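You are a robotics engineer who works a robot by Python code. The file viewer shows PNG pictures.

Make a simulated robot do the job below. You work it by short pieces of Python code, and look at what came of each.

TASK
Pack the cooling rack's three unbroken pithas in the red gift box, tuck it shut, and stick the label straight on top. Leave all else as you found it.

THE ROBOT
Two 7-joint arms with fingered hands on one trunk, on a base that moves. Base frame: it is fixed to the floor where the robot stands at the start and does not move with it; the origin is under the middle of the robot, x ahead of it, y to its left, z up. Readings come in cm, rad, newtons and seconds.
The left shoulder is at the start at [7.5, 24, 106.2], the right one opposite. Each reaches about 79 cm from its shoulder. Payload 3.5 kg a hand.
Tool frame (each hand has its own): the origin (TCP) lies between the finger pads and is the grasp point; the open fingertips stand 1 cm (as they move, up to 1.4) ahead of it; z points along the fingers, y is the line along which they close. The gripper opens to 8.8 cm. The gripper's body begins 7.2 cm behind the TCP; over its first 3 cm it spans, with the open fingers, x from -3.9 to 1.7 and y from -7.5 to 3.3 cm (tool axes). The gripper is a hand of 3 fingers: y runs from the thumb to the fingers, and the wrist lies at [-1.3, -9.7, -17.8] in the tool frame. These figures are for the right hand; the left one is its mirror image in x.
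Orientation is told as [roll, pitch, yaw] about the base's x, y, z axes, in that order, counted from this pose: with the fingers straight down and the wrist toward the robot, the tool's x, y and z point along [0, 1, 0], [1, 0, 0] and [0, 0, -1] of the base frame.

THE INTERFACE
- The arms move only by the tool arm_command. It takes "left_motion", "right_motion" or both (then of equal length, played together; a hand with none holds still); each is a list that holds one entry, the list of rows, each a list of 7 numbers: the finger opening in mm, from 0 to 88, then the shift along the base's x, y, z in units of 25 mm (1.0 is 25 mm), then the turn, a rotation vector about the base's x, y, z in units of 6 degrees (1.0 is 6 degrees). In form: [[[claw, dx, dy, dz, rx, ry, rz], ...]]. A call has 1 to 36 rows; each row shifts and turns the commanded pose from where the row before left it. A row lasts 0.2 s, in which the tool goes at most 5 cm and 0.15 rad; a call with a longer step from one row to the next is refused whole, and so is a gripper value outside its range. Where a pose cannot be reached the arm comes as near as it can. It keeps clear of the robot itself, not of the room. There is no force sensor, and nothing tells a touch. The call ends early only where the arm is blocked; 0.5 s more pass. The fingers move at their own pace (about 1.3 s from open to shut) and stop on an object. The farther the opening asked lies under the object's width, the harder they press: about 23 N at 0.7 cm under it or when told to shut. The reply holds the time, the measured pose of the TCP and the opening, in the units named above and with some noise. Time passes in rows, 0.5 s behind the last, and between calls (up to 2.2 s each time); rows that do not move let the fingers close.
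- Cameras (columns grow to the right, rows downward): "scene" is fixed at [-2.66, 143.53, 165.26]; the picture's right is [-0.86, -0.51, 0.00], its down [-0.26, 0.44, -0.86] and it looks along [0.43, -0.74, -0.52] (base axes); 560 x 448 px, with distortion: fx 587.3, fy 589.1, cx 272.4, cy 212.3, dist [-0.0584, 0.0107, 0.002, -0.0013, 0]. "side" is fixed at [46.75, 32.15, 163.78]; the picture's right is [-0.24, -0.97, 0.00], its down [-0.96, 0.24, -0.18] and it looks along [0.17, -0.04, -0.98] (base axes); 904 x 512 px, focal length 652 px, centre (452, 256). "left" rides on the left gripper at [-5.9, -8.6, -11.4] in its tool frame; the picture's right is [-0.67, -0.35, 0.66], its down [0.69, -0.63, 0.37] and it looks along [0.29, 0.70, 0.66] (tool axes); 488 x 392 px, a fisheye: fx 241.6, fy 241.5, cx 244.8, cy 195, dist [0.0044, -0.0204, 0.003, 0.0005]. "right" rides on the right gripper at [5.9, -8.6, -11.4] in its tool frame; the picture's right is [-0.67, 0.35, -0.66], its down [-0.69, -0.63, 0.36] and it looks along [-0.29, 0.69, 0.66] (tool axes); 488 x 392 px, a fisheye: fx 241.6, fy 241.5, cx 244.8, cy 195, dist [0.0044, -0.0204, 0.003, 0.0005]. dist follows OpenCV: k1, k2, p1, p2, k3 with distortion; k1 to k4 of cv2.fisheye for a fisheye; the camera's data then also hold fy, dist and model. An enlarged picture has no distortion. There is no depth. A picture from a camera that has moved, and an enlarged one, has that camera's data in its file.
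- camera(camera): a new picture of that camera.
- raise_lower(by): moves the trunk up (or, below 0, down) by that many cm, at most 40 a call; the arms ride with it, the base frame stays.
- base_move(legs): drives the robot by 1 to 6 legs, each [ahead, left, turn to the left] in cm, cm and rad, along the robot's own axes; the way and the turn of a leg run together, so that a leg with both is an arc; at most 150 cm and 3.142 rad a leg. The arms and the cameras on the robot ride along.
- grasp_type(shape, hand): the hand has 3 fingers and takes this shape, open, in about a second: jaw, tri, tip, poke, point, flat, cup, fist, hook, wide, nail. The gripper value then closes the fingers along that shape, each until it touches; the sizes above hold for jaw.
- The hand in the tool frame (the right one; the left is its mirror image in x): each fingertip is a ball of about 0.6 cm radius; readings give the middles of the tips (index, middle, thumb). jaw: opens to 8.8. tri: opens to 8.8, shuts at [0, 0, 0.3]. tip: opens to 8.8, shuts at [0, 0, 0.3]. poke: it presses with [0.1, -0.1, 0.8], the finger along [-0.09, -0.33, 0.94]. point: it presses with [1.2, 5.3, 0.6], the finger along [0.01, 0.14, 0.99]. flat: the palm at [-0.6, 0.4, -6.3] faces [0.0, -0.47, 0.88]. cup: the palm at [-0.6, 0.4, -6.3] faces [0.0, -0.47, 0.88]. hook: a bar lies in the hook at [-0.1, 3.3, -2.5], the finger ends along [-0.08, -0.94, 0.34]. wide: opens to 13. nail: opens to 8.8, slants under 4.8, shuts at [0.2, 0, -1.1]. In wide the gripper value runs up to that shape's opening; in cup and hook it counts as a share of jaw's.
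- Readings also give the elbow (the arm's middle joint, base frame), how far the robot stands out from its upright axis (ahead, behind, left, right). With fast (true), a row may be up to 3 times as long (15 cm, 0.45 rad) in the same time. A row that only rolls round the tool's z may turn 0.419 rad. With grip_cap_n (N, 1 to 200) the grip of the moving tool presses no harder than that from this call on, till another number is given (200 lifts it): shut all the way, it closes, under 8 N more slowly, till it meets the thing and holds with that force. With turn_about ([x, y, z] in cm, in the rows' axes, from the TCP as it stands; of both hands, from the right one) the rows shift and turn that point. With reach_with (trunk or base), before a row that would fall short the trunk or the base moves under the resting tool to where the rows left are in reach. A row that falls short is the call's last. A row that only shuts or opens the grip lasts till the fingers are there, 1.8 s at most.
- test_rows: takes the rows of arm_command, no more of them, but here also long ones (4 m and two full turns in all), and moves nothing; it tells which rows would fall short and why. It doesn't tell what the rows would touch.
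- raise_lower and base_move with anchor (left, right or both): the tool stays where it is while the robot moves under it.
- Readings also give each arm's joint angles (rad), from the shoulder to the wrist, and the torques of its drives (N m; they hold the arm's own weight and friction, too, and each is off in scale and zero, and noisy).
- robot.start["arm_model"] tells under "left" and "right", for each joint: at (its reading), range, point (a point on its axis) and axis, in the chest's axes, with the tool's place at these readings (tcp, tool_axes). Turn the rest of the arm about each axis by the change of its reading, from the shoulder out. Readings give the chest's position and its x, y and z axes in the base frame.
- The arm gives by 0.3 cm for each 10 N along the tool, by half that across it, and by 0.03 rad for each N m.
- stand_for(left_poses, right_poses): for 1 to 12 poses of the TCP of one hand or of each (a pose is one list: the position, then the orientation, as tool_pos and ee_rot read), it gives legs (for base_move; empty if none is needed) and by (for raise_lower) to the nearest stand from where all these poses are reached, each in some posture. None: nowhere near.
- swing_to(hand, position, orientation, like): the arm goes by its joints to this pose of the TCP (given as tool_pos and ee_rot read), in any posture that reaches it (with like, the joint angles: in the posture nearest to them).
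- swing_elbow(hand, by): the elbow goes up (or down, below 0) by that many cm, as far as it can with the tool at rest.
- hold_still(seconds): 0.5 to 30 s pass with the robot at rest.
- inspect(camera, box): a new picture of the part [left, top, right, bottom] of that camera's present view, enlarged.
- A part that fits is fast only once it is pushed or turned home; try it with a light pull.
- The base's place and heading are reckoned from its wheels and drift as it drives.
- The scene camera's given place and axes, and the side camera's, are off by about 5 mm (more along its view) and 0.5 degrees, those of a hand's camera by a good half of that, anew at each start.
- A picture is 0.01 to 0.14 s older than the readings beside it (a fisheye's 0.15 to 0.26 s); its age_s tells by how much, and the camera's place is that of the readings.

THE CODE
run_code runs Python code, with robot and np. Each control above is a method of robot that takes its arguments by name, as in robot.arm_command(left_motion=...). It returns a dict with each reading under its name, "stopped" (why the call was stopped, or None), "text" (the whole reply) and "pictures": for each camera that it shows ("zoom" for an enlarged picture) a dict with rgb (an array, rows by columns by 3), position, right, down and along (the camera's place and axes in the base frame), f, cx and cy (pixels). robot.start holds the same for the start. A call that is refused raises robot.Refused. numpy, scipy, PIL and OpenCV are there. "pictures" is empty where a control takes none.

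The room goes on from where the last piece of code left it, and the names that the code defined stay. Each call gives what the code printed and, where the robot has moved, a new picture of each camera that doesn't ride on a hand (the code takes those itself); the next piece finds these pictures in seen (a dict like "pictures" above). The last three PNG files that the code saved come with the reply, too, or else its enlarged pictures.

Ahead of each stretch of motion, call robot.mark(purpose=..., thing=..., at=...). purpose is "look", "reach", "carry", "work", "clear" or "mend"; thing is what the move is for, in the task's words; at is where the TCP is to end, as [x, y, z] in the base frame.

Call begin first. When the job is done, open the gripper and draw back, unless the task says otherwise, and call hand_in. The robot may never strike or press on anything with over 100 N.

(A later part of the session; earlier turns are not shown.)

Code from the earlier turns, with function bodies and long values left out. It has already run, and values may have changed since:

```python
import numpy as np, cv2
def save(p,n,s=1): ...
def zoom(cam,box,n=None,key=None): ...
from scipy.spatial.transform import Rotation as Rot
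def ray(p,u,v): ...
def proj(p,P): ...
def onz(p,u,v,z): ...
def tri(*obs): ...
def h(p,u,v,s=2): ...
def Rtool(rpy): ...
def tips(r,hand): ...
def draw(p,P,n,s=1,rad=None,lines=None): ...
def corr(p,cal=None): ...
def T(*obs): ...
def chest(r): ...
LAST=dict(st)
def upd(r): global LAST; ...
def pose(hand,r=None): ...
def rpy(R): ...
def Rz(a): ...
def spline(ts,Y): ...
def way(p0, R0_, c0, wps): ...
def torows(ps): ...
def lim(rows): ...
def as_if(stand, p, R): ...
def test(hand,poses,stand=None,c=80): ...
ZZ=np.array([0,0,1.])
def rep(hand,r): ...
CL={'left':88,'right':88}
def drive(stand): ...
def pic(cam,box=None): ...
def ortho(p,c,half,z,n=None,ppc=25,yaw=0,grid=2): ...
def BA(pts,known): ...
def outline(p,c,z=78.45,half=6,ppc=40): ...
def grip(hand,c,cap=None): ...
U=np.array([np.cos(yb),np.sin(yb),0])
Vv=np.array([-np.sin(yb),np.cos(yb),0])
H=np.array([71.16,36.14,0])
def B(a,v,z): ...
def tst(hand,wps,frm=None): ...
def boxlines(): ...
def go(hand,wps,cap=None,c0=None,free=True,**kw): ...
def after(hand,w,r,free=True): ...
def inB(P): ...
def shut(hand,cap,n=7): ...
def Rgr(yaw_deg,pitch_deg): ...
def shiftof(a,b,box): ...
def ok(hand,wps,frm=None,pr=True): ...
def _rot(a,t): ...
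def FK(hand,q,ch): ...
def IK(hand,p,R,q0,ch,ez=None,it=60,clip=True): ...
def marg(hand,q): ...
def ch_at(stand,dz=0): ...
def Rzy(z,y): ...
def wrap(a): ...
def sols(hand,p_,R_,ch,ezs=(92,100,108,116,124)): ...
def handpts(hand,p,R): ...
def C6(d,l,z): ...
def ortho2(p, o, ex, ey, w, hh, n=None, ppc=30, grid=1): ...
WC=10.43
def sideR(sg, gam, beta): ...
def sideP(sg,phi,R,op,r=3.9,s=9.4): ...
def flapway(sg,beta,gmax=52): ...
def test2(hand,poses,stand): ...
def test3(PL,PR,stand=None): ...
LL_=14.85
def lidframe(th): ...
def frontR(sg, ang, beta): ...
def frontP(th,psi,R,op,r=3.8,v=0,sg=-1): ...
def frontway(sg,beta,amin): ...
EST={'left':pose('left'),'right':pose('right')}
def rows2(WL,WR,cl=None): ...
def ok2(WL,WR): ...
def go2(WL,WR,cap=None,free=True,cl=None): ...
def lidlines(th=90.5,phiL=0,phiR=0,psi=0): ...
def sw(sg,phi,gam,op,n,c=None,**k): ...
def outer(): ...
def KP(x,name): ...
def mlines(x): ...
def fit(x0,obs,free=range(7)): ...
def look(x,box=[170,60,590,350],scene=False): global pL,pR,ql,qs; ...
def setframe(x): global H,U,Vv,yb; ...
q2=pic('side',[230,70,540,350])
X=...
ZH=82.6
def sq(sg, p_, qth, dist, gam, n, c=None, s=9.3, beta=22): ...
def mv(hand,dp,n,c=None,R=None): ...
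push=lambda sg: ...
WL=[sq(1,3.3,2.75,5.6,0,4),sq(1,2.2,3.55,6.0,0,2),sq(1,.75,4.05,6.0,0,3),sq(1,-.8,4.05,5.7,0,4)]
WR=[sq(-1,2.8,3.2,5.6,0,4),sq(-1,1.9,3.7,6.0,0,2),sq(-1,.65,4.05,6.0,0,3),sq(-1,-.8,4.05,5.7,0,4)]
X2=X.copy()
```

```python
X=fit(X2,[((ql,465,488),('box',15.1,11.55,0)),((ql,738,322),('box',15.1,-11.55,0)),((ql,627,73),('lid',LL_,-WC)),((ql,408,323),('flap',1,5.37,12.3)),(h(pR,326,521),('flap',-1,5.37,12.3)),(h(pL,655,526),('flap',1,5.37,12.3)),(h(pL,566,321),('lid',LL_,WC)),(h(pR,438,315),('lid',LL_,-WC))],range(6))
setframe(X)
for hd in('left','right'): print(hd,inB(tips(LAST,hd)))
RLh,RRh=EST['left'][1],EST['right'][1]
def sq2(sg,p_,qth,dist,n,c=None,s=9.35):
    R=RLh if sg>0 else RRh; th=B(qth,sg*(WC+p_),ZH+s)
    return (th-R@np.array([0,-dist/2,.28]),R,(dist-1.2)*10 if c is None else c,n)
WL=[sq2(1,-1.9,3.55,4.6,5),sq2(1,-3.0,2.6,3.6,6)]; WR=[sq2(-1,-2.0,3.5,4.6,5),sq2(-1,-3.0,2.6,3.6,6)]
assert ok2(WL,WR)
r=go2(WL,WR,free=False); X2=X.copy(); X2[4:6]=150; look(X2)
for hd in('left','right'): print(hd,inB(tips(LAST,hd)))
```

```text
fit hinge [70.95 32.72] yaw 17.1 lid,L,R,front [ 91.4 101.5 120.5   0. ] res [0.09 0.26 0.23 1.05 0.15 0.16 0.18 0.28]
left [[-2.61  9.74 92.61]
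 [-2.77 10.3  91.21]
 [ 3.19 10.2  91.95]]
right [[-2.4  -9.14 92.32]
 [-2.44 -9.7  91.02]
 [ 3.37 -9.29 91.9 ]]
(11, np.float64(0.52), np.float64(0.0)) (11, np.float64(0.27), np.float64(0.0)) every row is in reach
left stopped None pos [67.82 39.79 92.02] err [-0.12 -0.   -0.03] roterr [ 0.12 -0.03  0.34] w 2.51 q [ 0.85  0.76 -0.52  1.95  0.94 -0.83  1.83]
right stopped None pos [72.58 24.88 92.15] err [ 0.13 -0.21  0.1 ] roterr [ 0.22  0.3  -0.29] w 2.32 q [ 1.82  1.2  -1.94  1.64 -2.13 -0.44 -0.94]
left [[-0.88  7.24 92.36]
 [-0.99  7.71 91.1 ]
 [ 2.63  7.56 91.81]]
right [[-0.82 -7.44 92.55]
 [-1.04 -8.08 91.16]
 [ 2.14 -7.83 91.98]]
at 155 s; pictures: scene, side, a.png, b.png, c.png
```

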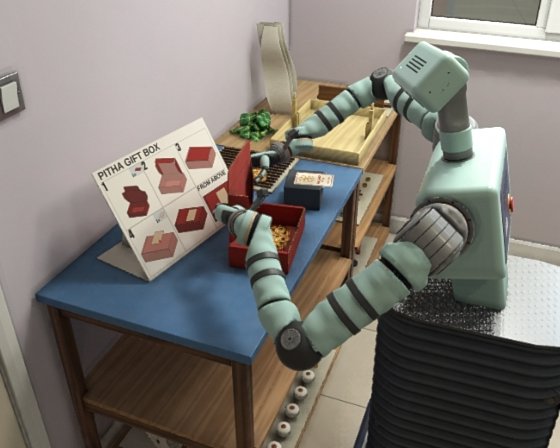

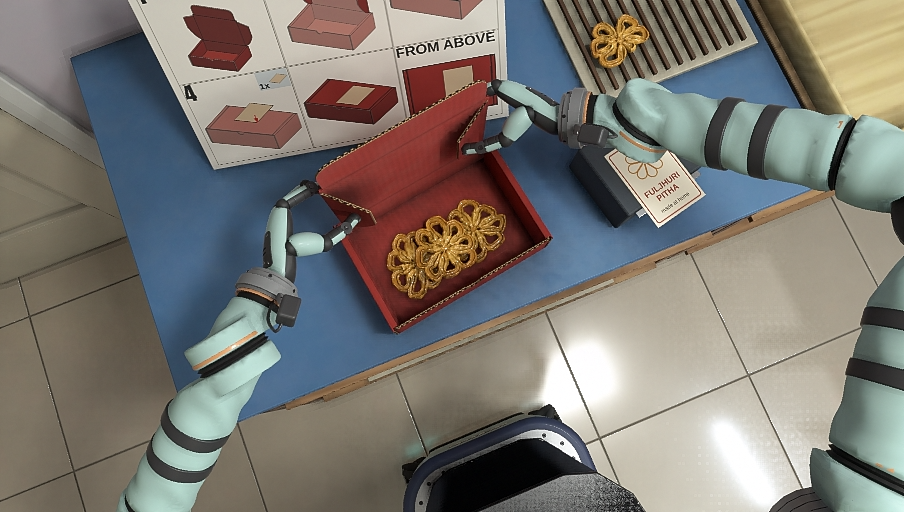

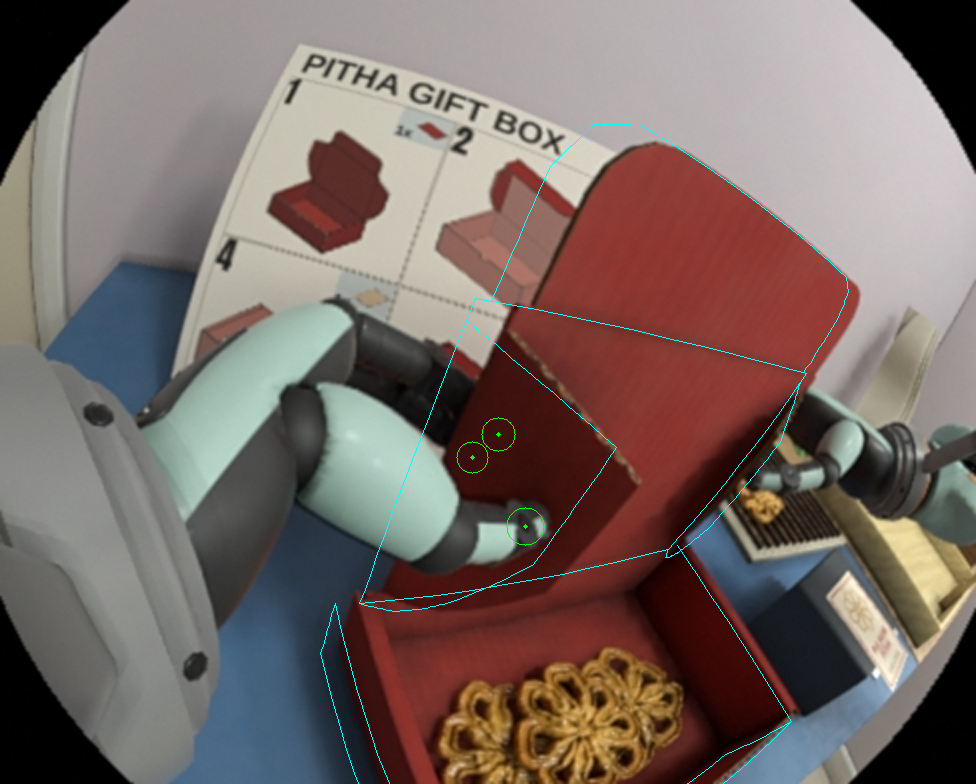

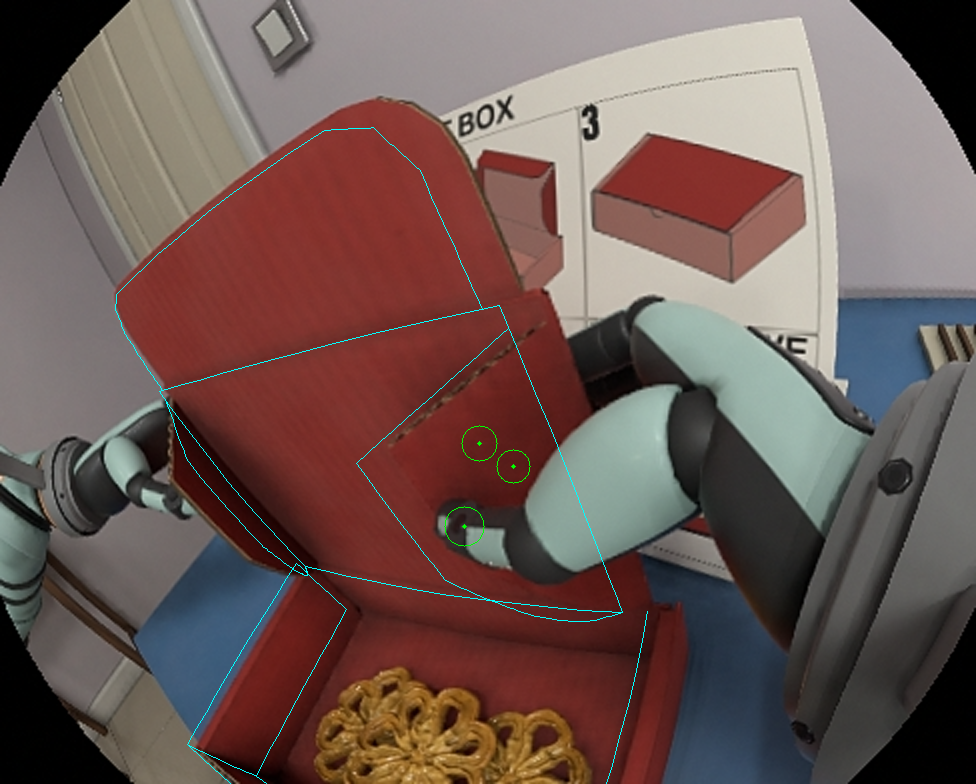

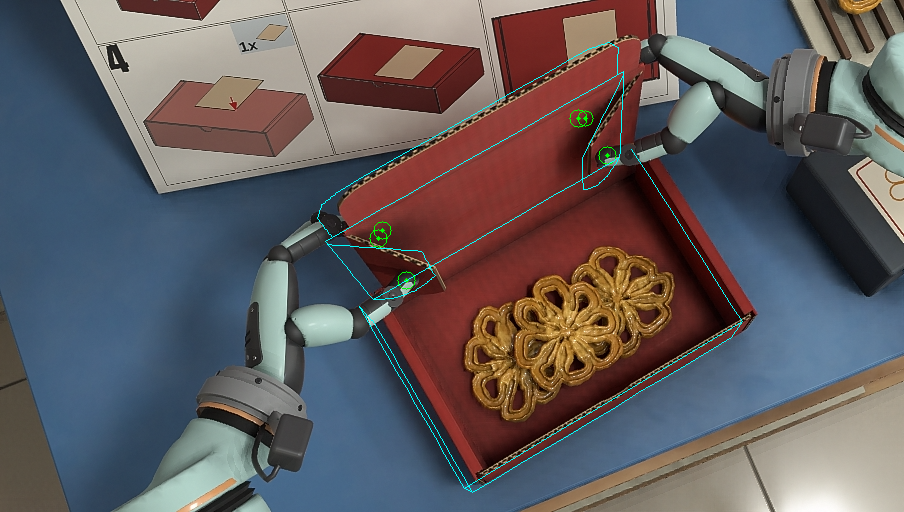

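```python
X=fit(X2,[((ql,479,483),('box',15.1,11.55,0)),((ql,756,313),('box',15.1,-11.55,0)),((ql,444,291),('flap',1,5.37,12.3)),((ql,590,147),('flap',-1,5.37,12.3)),(h(pR,386,449),('flap',-1,5.37,12.3)),(h(pL,639,485),('flap',1,5.37,12.3)),(h(pL,514,308),('lid',LL_,WC)),(h(pR,546,290),('lid',LL_,-WC)),(h(pR,686,604),('box',-.25,-11.55,0))],range(6))
setframe(X)
for hd in('left','right'): print(hd,inB(tips(LAST,hd)))
draw(corr(ql),tips(LAST,'left'),'c.png',1,.6,mlines(X)); draw(corr(pL),tips(LAST,'left'),'a.png',2,.6,mlines(X)); draw(corr(qs),tips(LAST,'left'),'b.png',2,.6,mlines(X))
```

```text
fit hinge [71.22 31.59] yaw 17.5 lid,L,R,front [ 91.3 122.4 156.1   0. ] res [0.21 0.07 0.93 0.1  0.07 0.38 0.06 0.16 0.53]
left [[-1.01  8.39 92.36]
 [-1.13  8.86 91.1 ]
 [ 2.49  8.73 91.81]]
right [[-0.85 -6.29 92.55]
 [-1.06 -6.93 91.16]
 [ 2.12 -6.66 91.98]]
at 155 s; pictures: c.png, a.png, b.png
```

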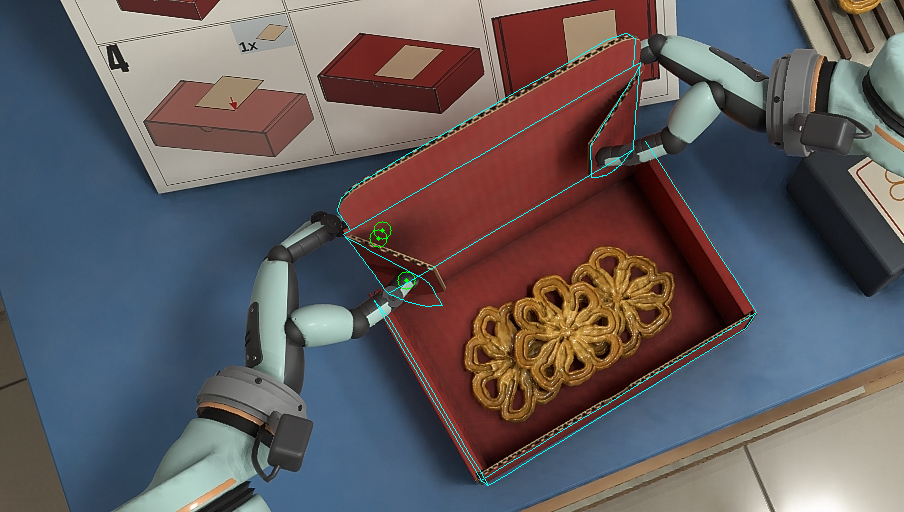

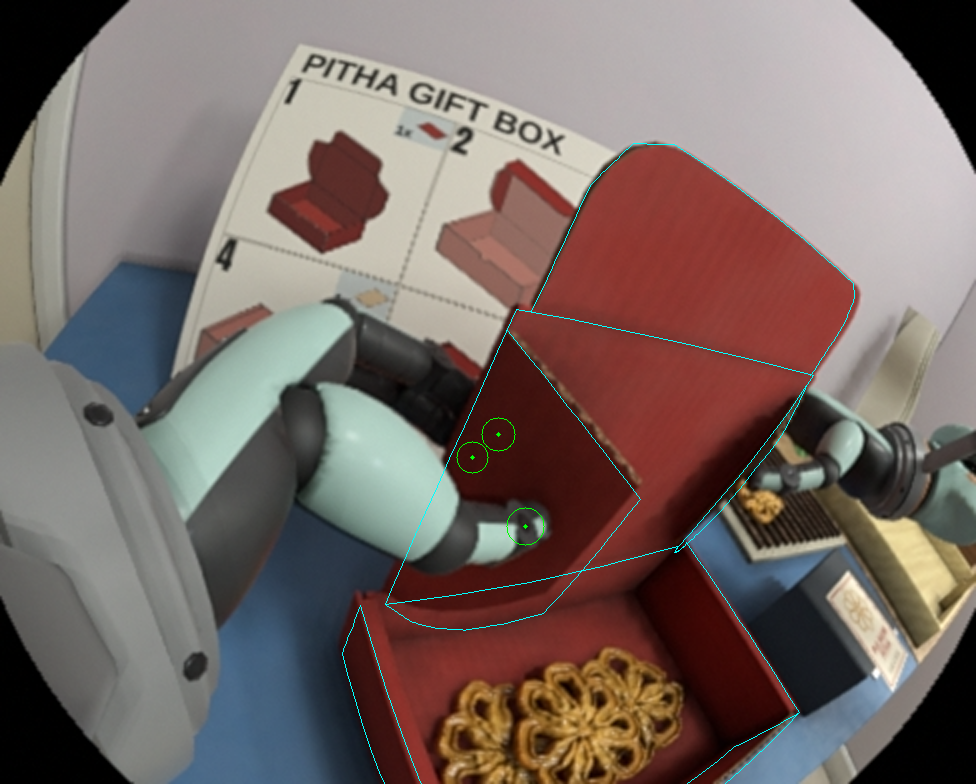

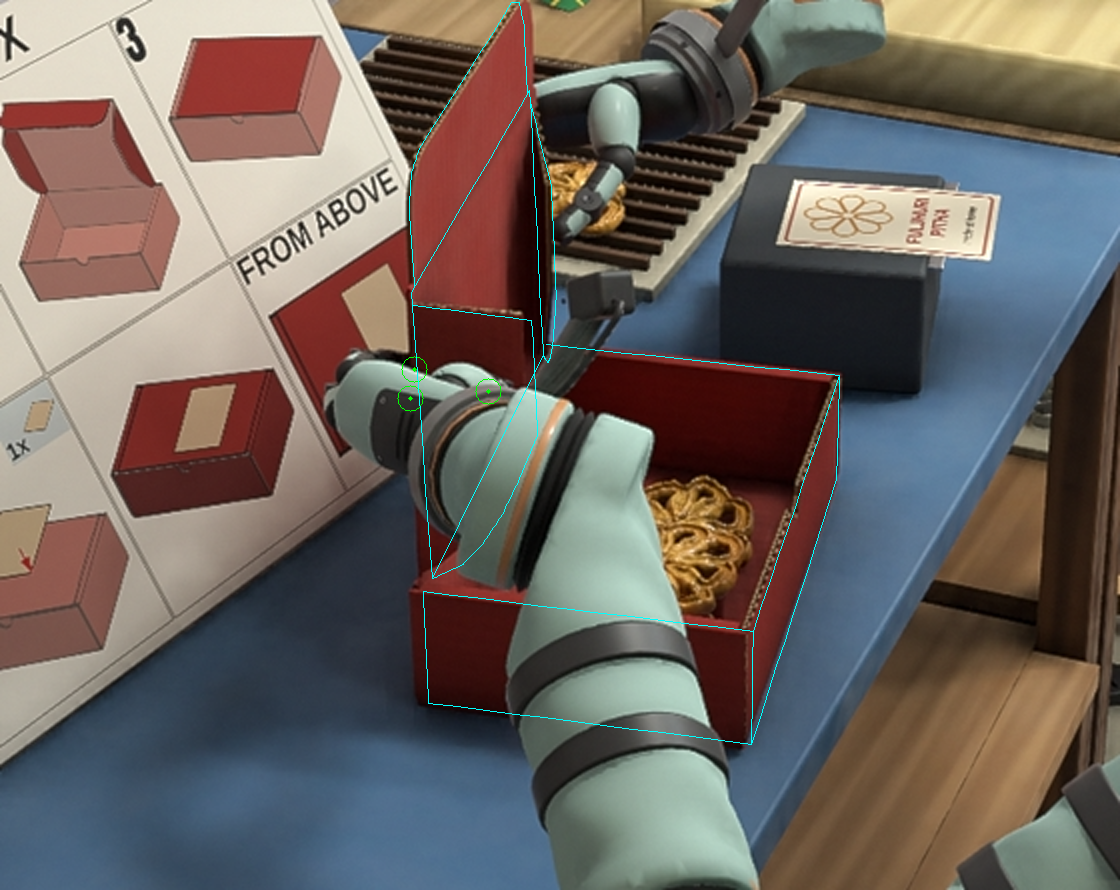

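```python
wl=(EST['left'][0]-0.6*Vv+0.42*U,RLh,15,7)
r=go('left',[wl],free=False); X2=X.copy(); X2[4]=150; look(X2)
for hd in('left','right'): print(hd,inB(tips(LAST,hd)))
```

```text
left stopped None pos [68.46 39.23 91.98] err [-0.06 -0.12 -0.07] roterr [0.08 0.08 0.45] w 1.77 q [ 0.87  0.74 -0.52  1.93  0.94 -0.83  1.83]
left [[-0.92  7.77 92.4 ]
 [-0.92  8.19 91.1 ]
 [ 1.33  8.12 91.94]]
right [[-0.94 -6.52 92.52]
 [-1.12 -6.92 91.22]
 [ 1.87 -6.67 92.02]]
at 157 s; pictures: scene, side, a.png, b.png, c.png
```

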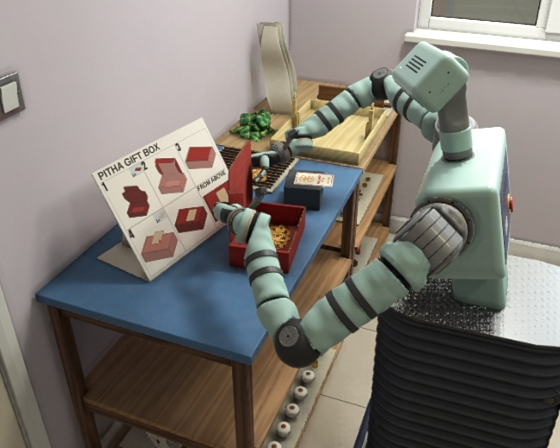

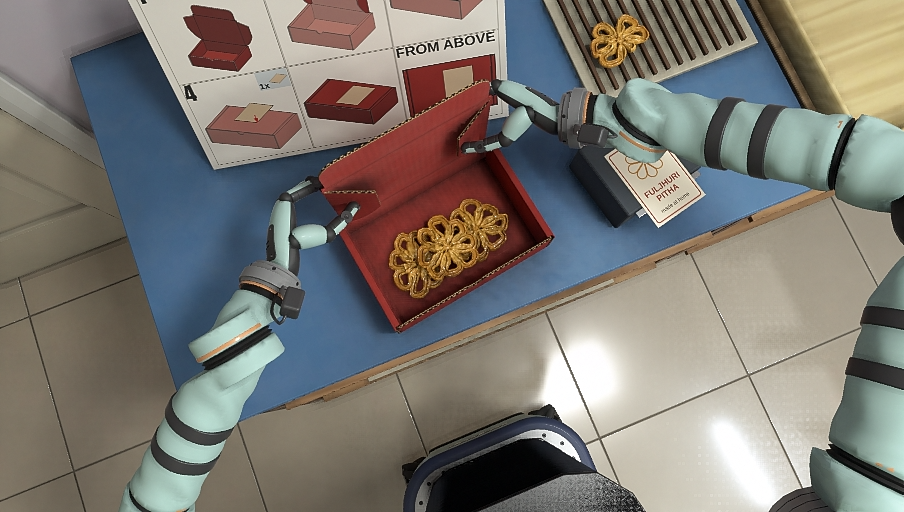

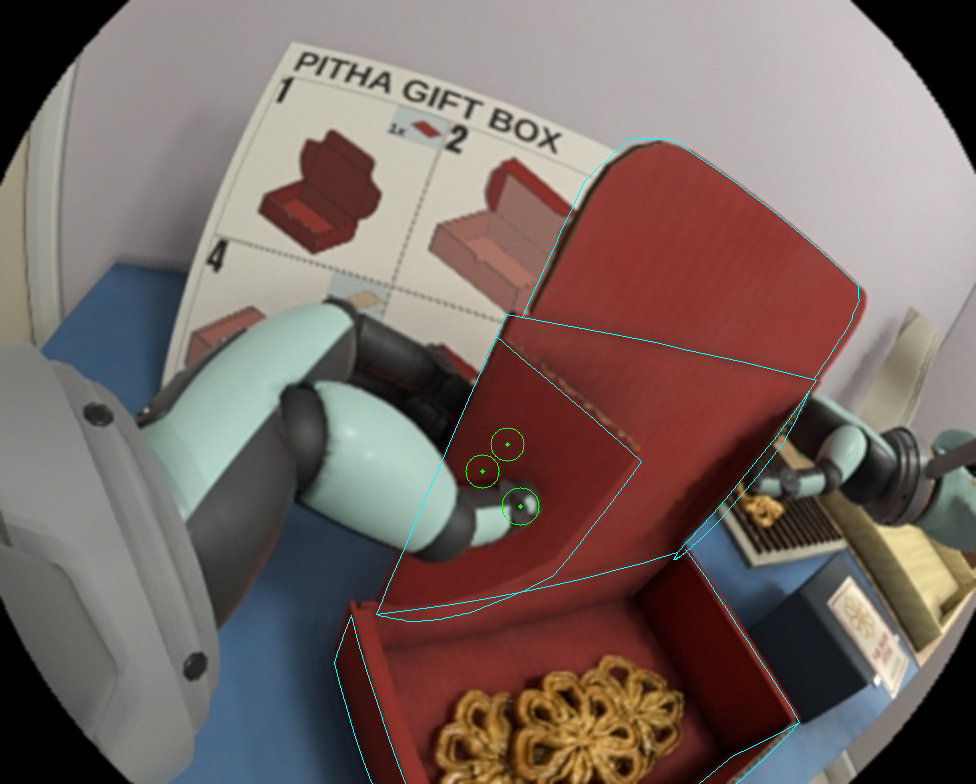

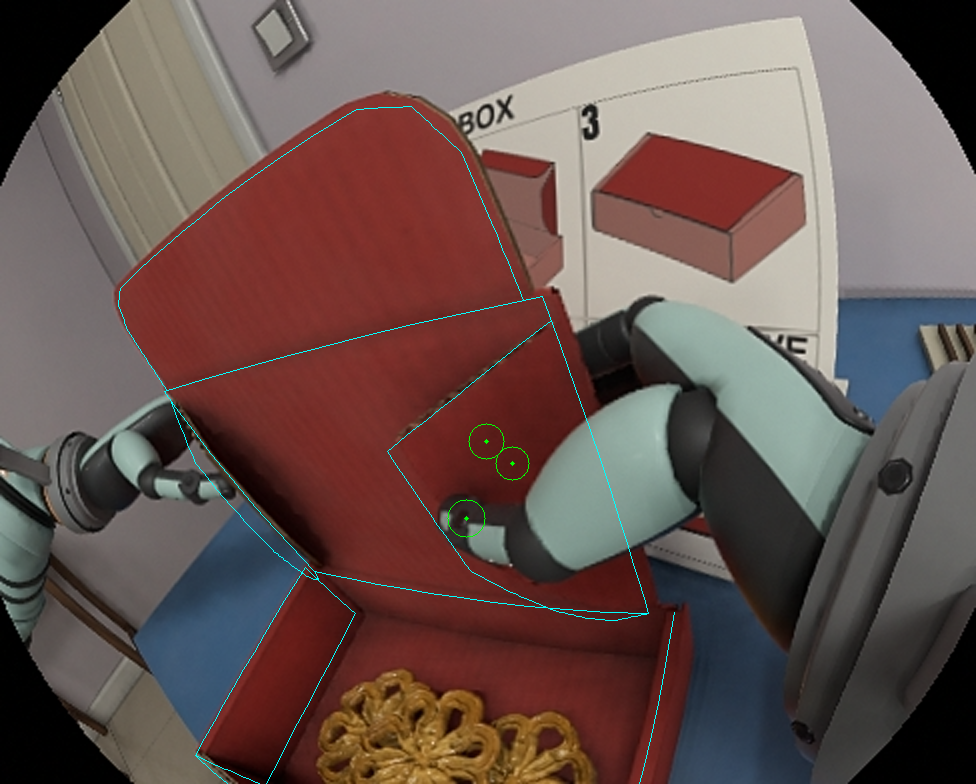

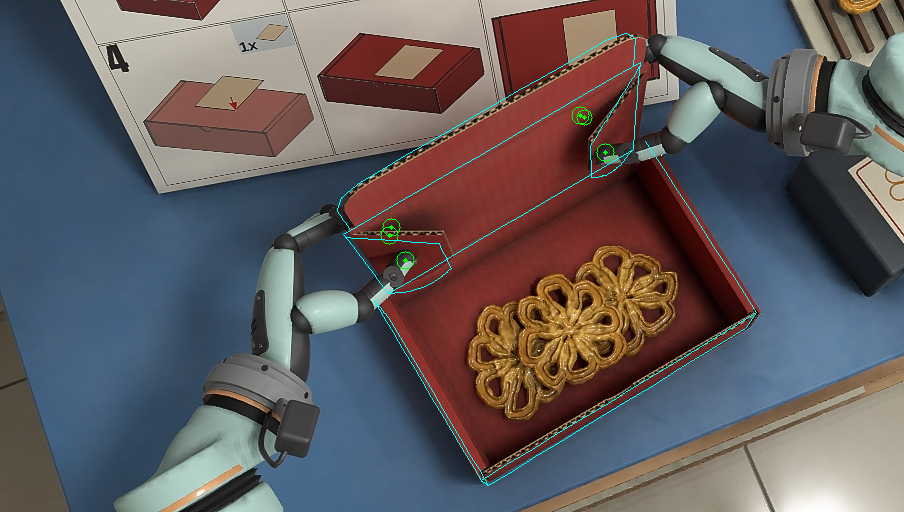

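```python
Hc=np.array([71.3,31.4,0]); yc=np.radians(17.6); Ht=np.array([70.8,36.0,0]); yt=np.radians(8.1)
Qd=Rz(yt-yc)
def mvb(hand,c,n): p_,R_=EST[hand]; return (Ht+Qd@(p_-Hc),Qd@R_,c,n)
WL=[mvb('left',15,10)]; WR=[mvb('right',24,10)]
assert ok2(WL,WR)
robot.mark(purpose='carry',thing='red gift box, back to where it stood',at=list(WR[0][0]))
r=go2(WL,WR,free=False)
X=np.array([Ht[0],Ht[1],yt,91,158,158,0]); setframe(X); look(X)
for hd in('left','right'): print(hd,inB(tips(LAST,hd)))
```

```text
(10, np.float64(0.74), np.float64(0.025)) (10, np.float64(0.7), np.float64(0.025)) every row is in reach
left stopped None pos [69.48 44.23 92.11] err [ 0.11 -0.07  0.06] roterr [ 0.07 -0.22  0.15] w 1.59 q [ 0.96  0.97 -0.64  1.75  1.58 -0.55  1.2 ]
right stopped None pos [71.   29.6  92.09] err [0.11 0.01 0.04] roterr [-0.02 -0.23  0.04] w 2.26 q [ 1.2   1.1  -1.03  1.83 -2.29  0.29 -1.44]
left [[-1.16  7.88 92.45]
 [-1.3   8.3  91.24]
 [ 1.42  8.22 91.91]]
right [[-0.98 -5.92 92.4 ]
 [-1.13 -6.48 91.2 ]
 [ 2.   -6.27 91.93]]
at 159 s; pictures: scene, side, a.png, b.png, c.png
```

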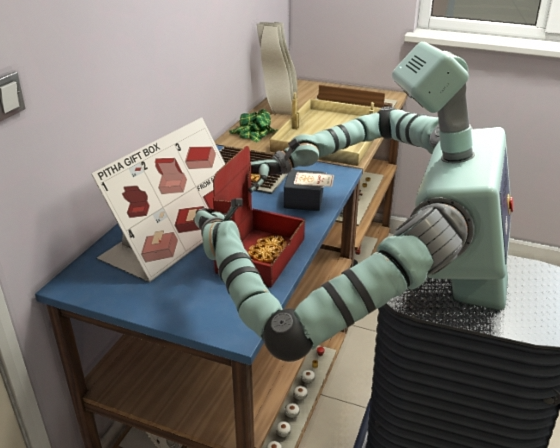

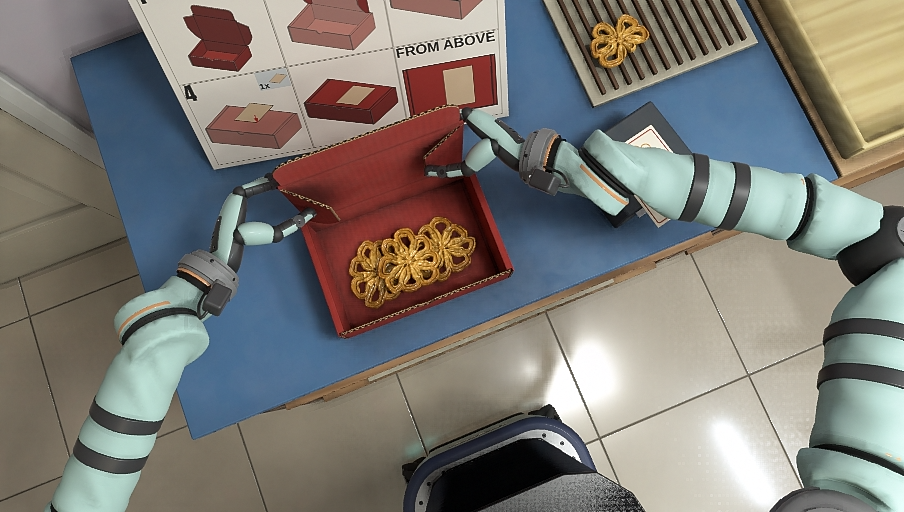

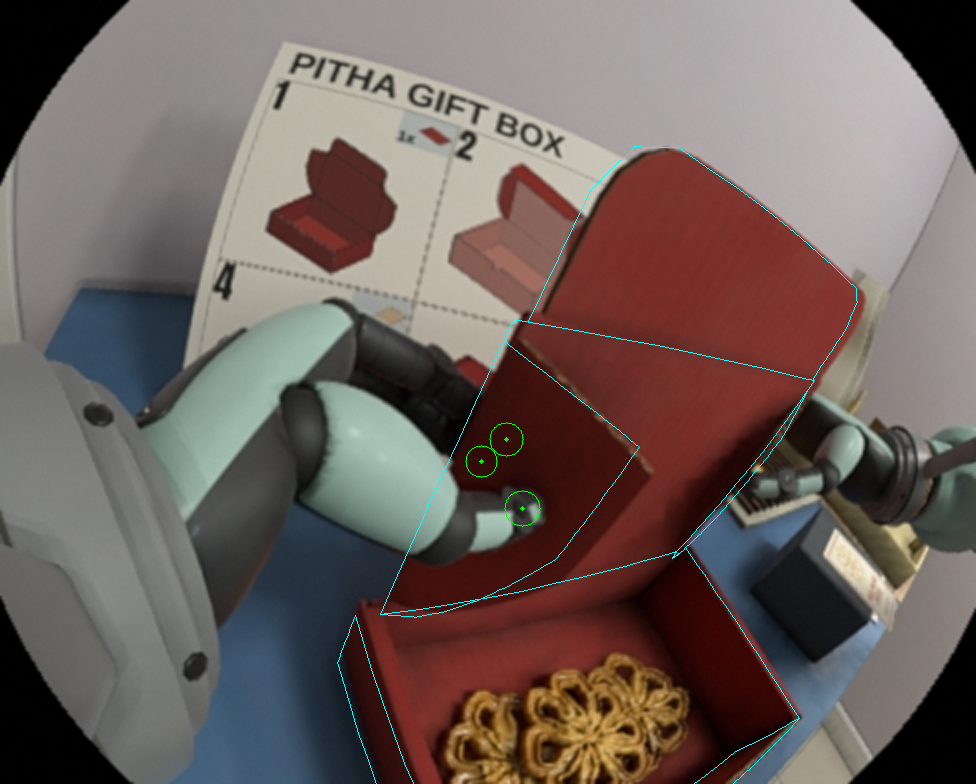

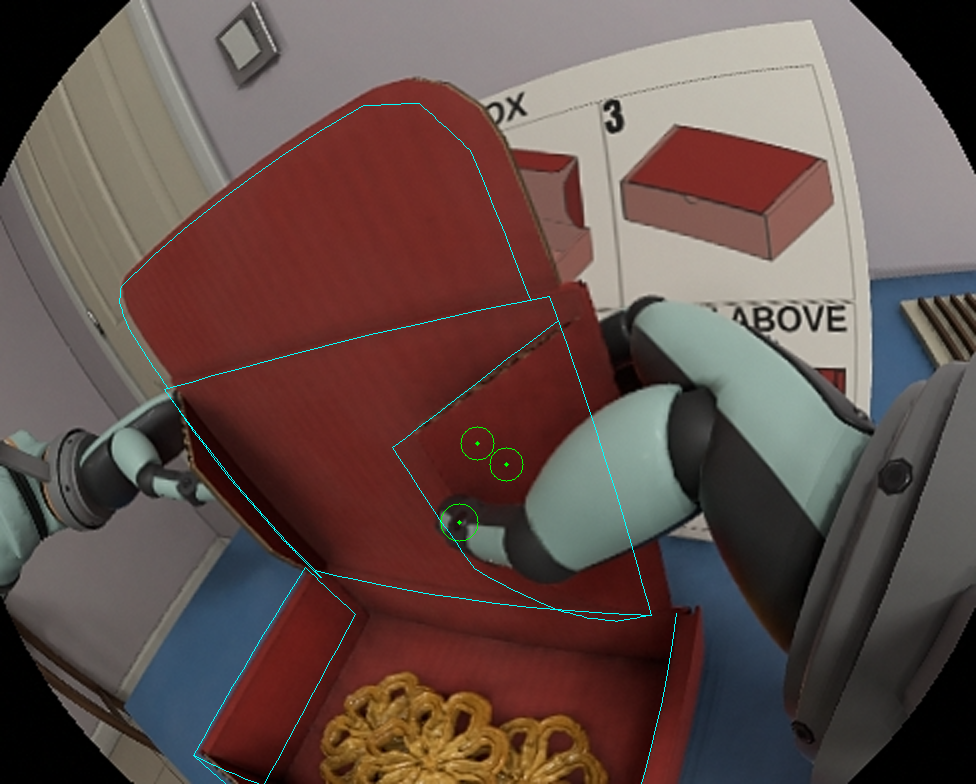

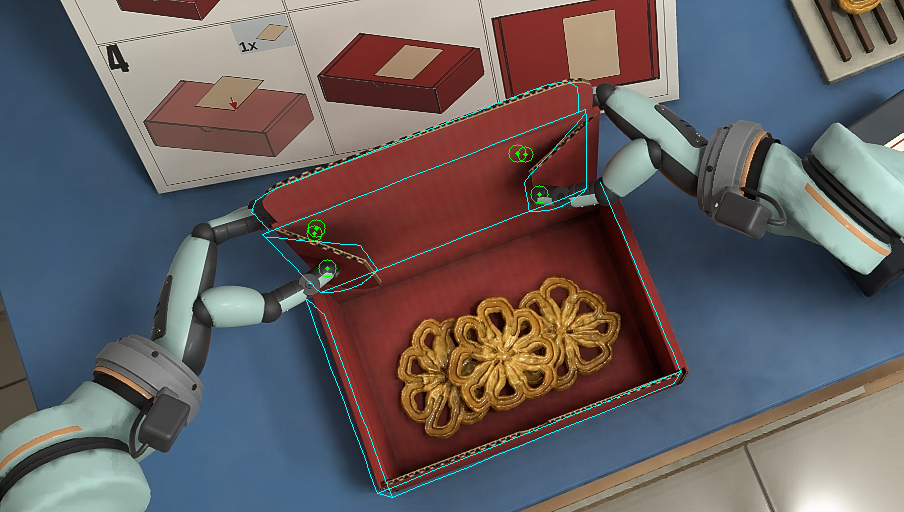

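```python
X[:2]=(H-0.5*Vv+0.1*U)[:2]; setframe(X)
RLh,RRh=EST['left'][1],EST['right'][1]
WL=[sq2(1,-1.5,2.3,3.5,4),sq2(1,-.3,3.2,4.5,4),sq2(1,2.0,3.6,5.2,4),sq2(1,4.0,3.8,5.4,3)]
WR=[sq2(-1,-3.2,2.8,4.0,4),sq2(-1,-.9,3.7,5.0,4),sq2(-1,2.0,3.8,5.3,4),sq2(-1,4.0,3.8,5.4,3)]
assert ok2(WL,WR)
robot.mark(purpose='clear',thing='side flaps of the red gift box',at=list(WR[-1][0]))
r=go2(WL,WR); X[4:6]=92; look(X)
```

```text
(15, np.float64(0.83), np.float64(0.0)) (15, np.float64(0.83), np.float64(0.0)) every row is in reach
left stopped None pos [67.86 49.69 91.99] err [ 0.03 -0.13 -0.06] roterr [ 0.07 -0.22  0.15] w 4.16 q [ 0.85  1.06 -0.52  1.75  1.86 -0.6   0.94]
right stopped None pos [72.15 20.73 92.2 ] err [ 0.2  -0.    0.15] roterr [-0.02 -0.23  0.04] w 4.21 q [ 1.64  1.37 -1.73  1.81 -1.94 -0.24 -1.3 ]
at 163 s; pictures: scene, side, a.png, b.png, c.png
```

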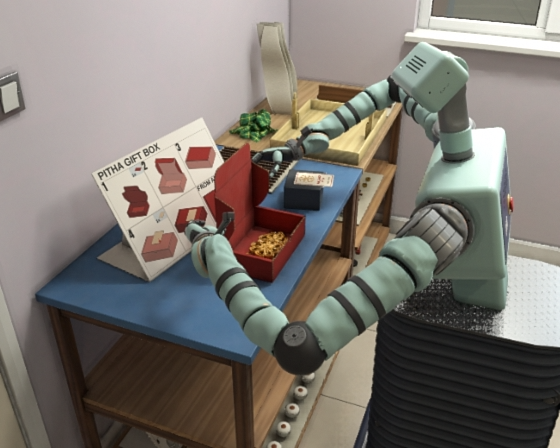

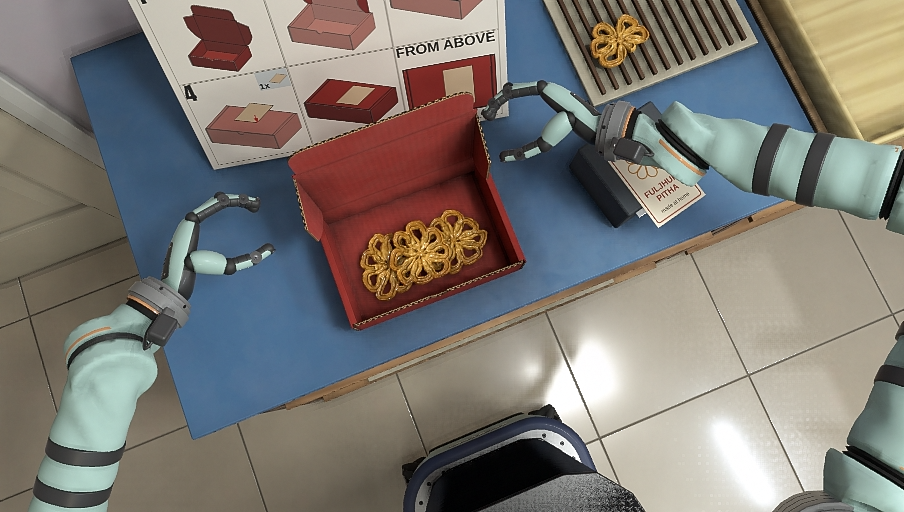

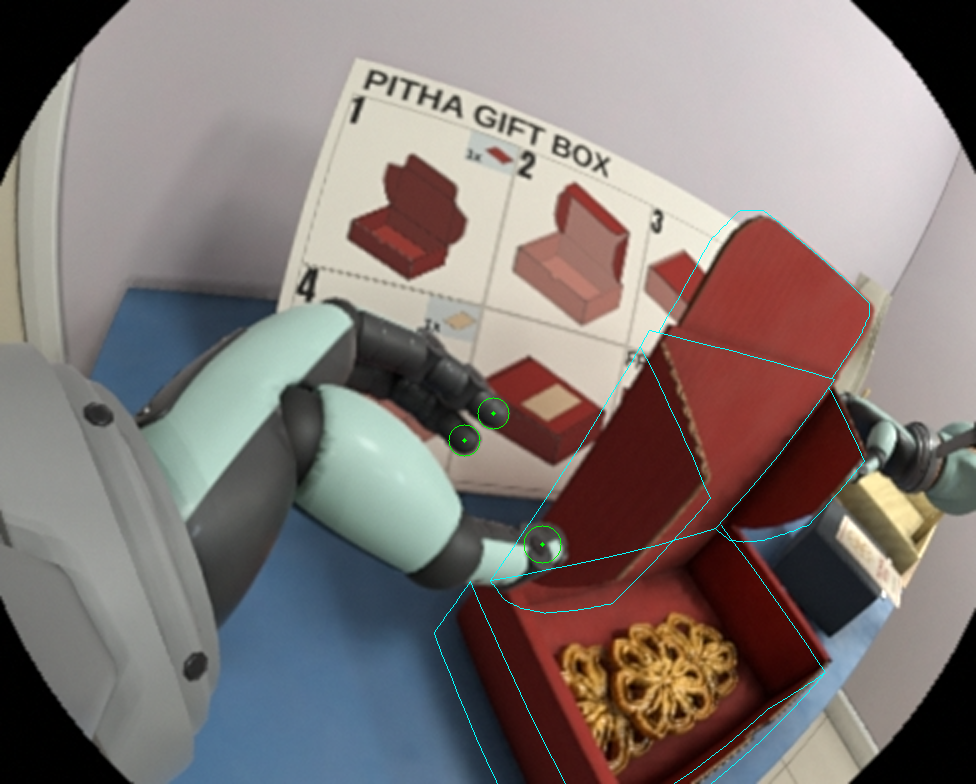

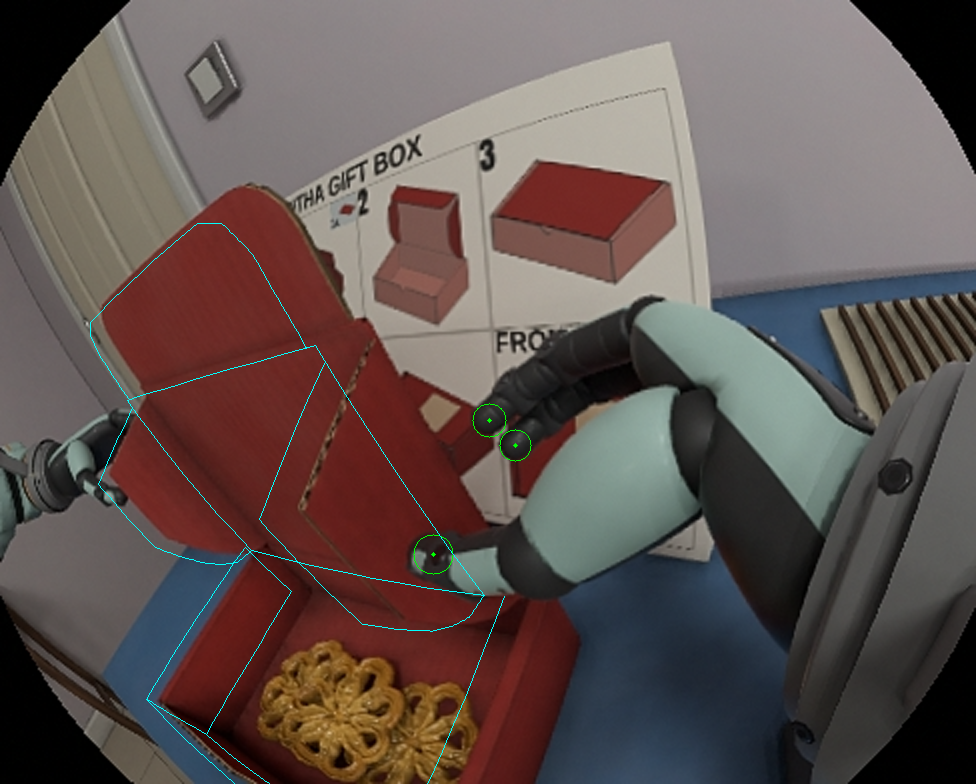

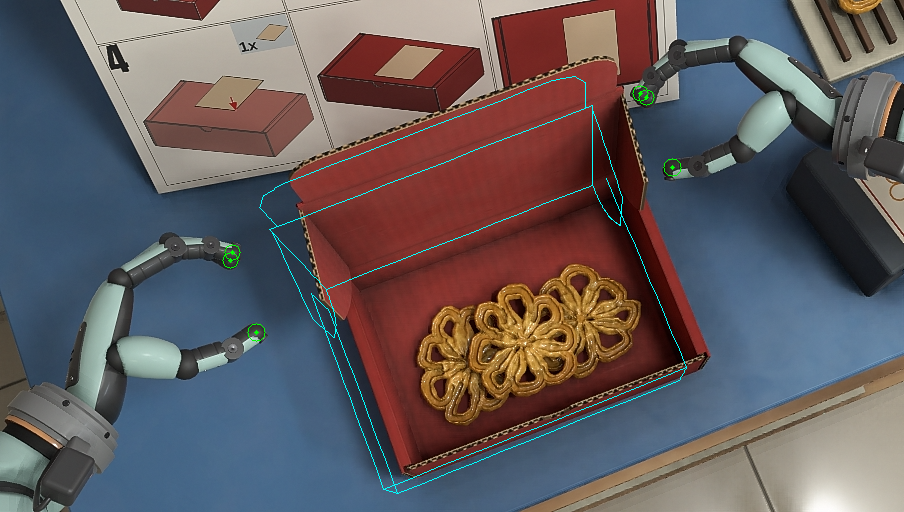

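```python
q2=pic('side',[270,80,540,340]); save(q2,'b.png'); save(qs,'a.png',2)
X=fit(X,[((ql,408,474),('box',15.1,11.55,0)),((ql,710,354),('box',15.1,-11.55,0)),((ql,321,291),('flap',1,5.37,12.3)),((ql,646,178),('flap',-1,5.37,12.3)),(h(pR,301,508),('flap',-1,5.37,12.3)),(h(pL,707,481),('flap',1,5.37,12.3)),(h(pL,668,326),('lid',LL_,WC)),(h(pR,364,319),('lid',LL_,-WC)),((ql,299,205),('lid',LL_,WC)),((ql,625,89),('lid',LL_,-WC)),(h(pL,831,661),('box',15.1,-11.55,0))],range(6))
setframe(X); draw(corr(q2),tips(LAST,'right'),'b.png',1,.6,mlines(X)); draw(corr(qs),tips(LAST,'right'),'a.png',2,.6,mlines(X))
```

```text
fit hinge [71.6  33.46] yaw 7.3 lid,L,R,front [92.2 79.3 94.7  0. ] res [0.14 0.05 0.57 0.07 0.04 0.23 0.16 0.2  0.04 0.26 0.08]
at 163 s; pictures: b.png, a.png
```

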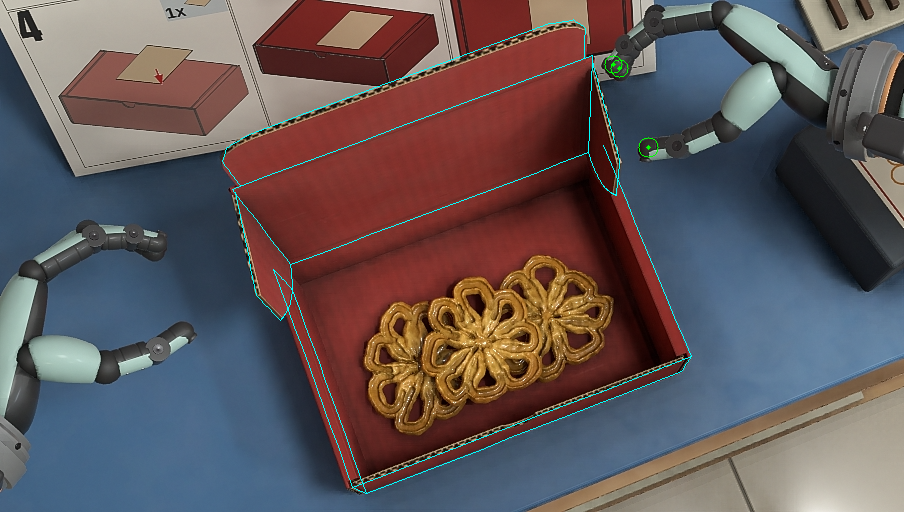

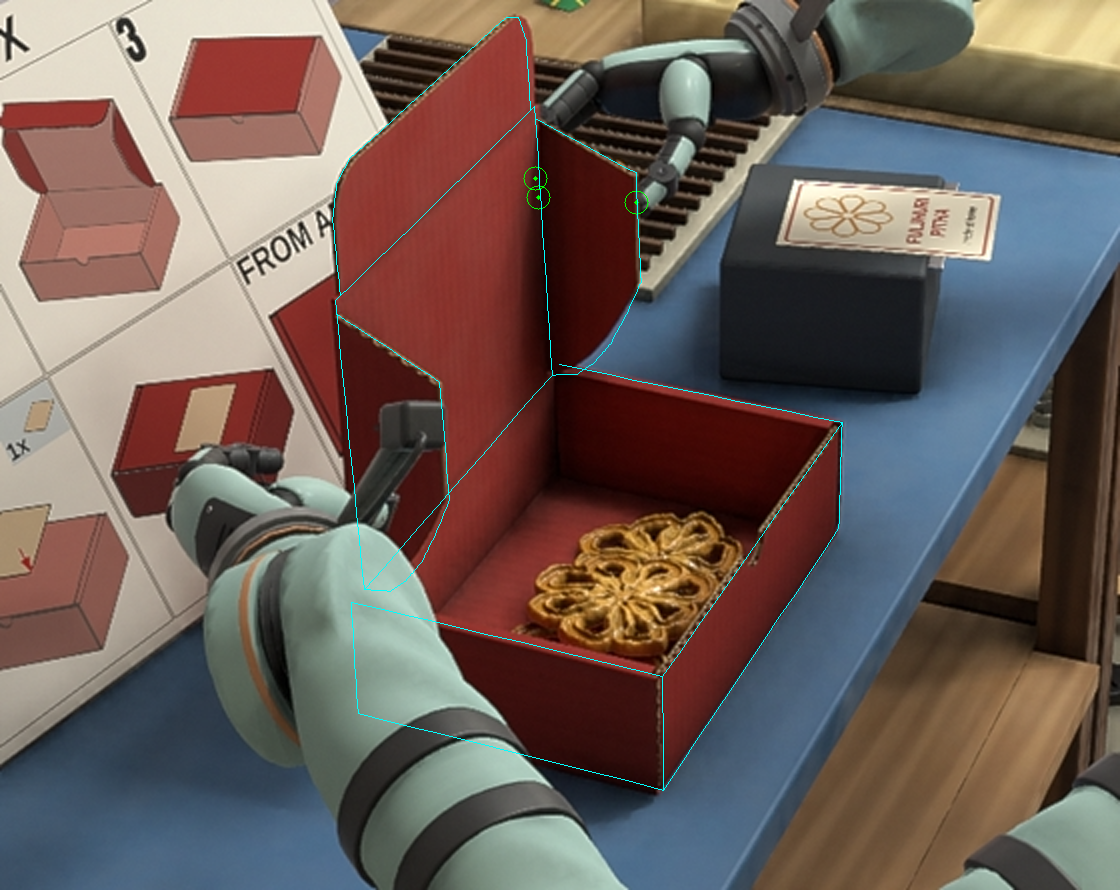

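```python
A0=-0.2; TH0=92
def fw(th,psi,ang,n,c=0,op=0,v=5.5,r=3.9,beta=12):
    R=frontR(1,ang,beta); return (frontP(th,psi,R,op,r=r,v=v,sg=1),R,c,n)
def tuck(th,psi,n,dist=6.2,r=3.5,v=0.,gap=0.,fgap=0.,c=None):
    # right hand: thumb ball on the front flap, finger balls on the lid
    es,no=lidframe(th); e,nn=lidframe(th-psi); o=B(A0,v,ZH)
    T_=o+LL_*es+r*e+(.72+gap)*nn
    dn=(.72+fgap)-(T_-o)@no; ds=-np.sqrt(dist**2-dn**2); F=T_+dn*no+ds*es
    y=(F-T_)/dist; z=np.cross(Vv,y); z=z if z[2]<0 else -z
    R=Rzy(z,y); return (T_-R@np.array([0,-dist/2,.3]),R,(dist-1.2)*10 if c is None else c,n)
def blockR(lean=12,beta=15):
    z=-ZZ*np.cos(np.radians(beta))-Vv*np.sin(np.radians(beta)); y=-Vv*np.cos(np.radians(beta))+ZZ*np.sin(np.radians(beta))
    return Rot.from_rotvec(-Vv*np.radians(lean)).as_matrix()@Rzy(z,y)
print('block axes',inB(H+blockR().T)[:, :2].round(2),blockR()[2])
Rw=Rzy(-ZZ*np.cos(.6)+Vv*np.sin(.6),U)
L1=[(B(2,17,99),sideR(1,0,40),45,5),(B(1,10.5,106),frontR(1,85,30),45,5),(B(-.9,5.7,105.5),frontR(1,84,12),45,4),fw(TH0,0,84,4,c=20)]
R1_=[(B(3,-19,94),sideR(-1,0,30),45,5),(B(8,-19,99),Rw,50,13)]
L2=[fw(TH0,20,62,4),fw(91,50,38,4),fw(90,80,18,4),fw(90,106,5,4),fw(70,86,5,4),fw(46,62,5,5)]
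R2_=[(*R1_[-1][:3],25)]
R3=[tuck(46,62,8,gap=3,fgap=3),tuck(46,62,4,gap=.2)]
L3=[(B(21,8,92),frontR(1,10,12),30,3),(B(14,20,95),frontR(1,50,35),0,4),(B(-2,14,90),blockR(),0,6),(B(-1.6,2,84),blockR(),0,3),(B(-1.5,1.5,81),blockR(),0,2)]
R4=[tuck(36,80,2),tuck(24,106,2),tuck(17,103,2)]
hold=lambda w,n:[(*w[:3],n)]
def chain(*segs):
    PL=[];PR=[]
    for a,b in segs:
        n=max(len(a),len(b)); PL+=a+[a[-1] if a else PL[-1]]*(n-len(a)); PR+=b+[b[-1] if b else PR[-1]]*(n-len(b))
    return PL,PR
PL,PR=chain((L1,R1_),(L2,[]),([],R3),(L3,[]),([],R4)); print(len(PL),test3(PL,PR))
for w in R3+R4: print(inB(w[0]),np.degrees(rpy(w[1])))
```

```text
block axes [[-0.98  0.  ]
 [ 0.05 -0.97]
 [-0.2  -0.26]] [ 0.21  0.25 -0.94]
20 left hand would fall short: row 14, 15 (row 14: joint 4 at its end (1 is at the shoulder); short by 11.4 cm and 0.646 rad; another posture of the arm  || right hand would fall short: row 2, 3, 4, 5, 6, 7, 8, 9, 10, 11, 12, 13, 14, 15, 16, 17, 18 (row 2: joint 3, 5 at its end (1 is at the shoulder); shor
[11.49  0.   96.66] [-0.   -8.76  7.33]
[10.65 -0.   92.8 ] [ 0.   12.98  7.33]
[11.77  0.   89.97] [-0.   -4.69  7.33]
[11.75  0.   86.6 ] [  0.   -19.69   7.33]
[12.33  0.   85.17] [  0.   -26.81   7.33]
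at 163 s; pictures: scene, side
```

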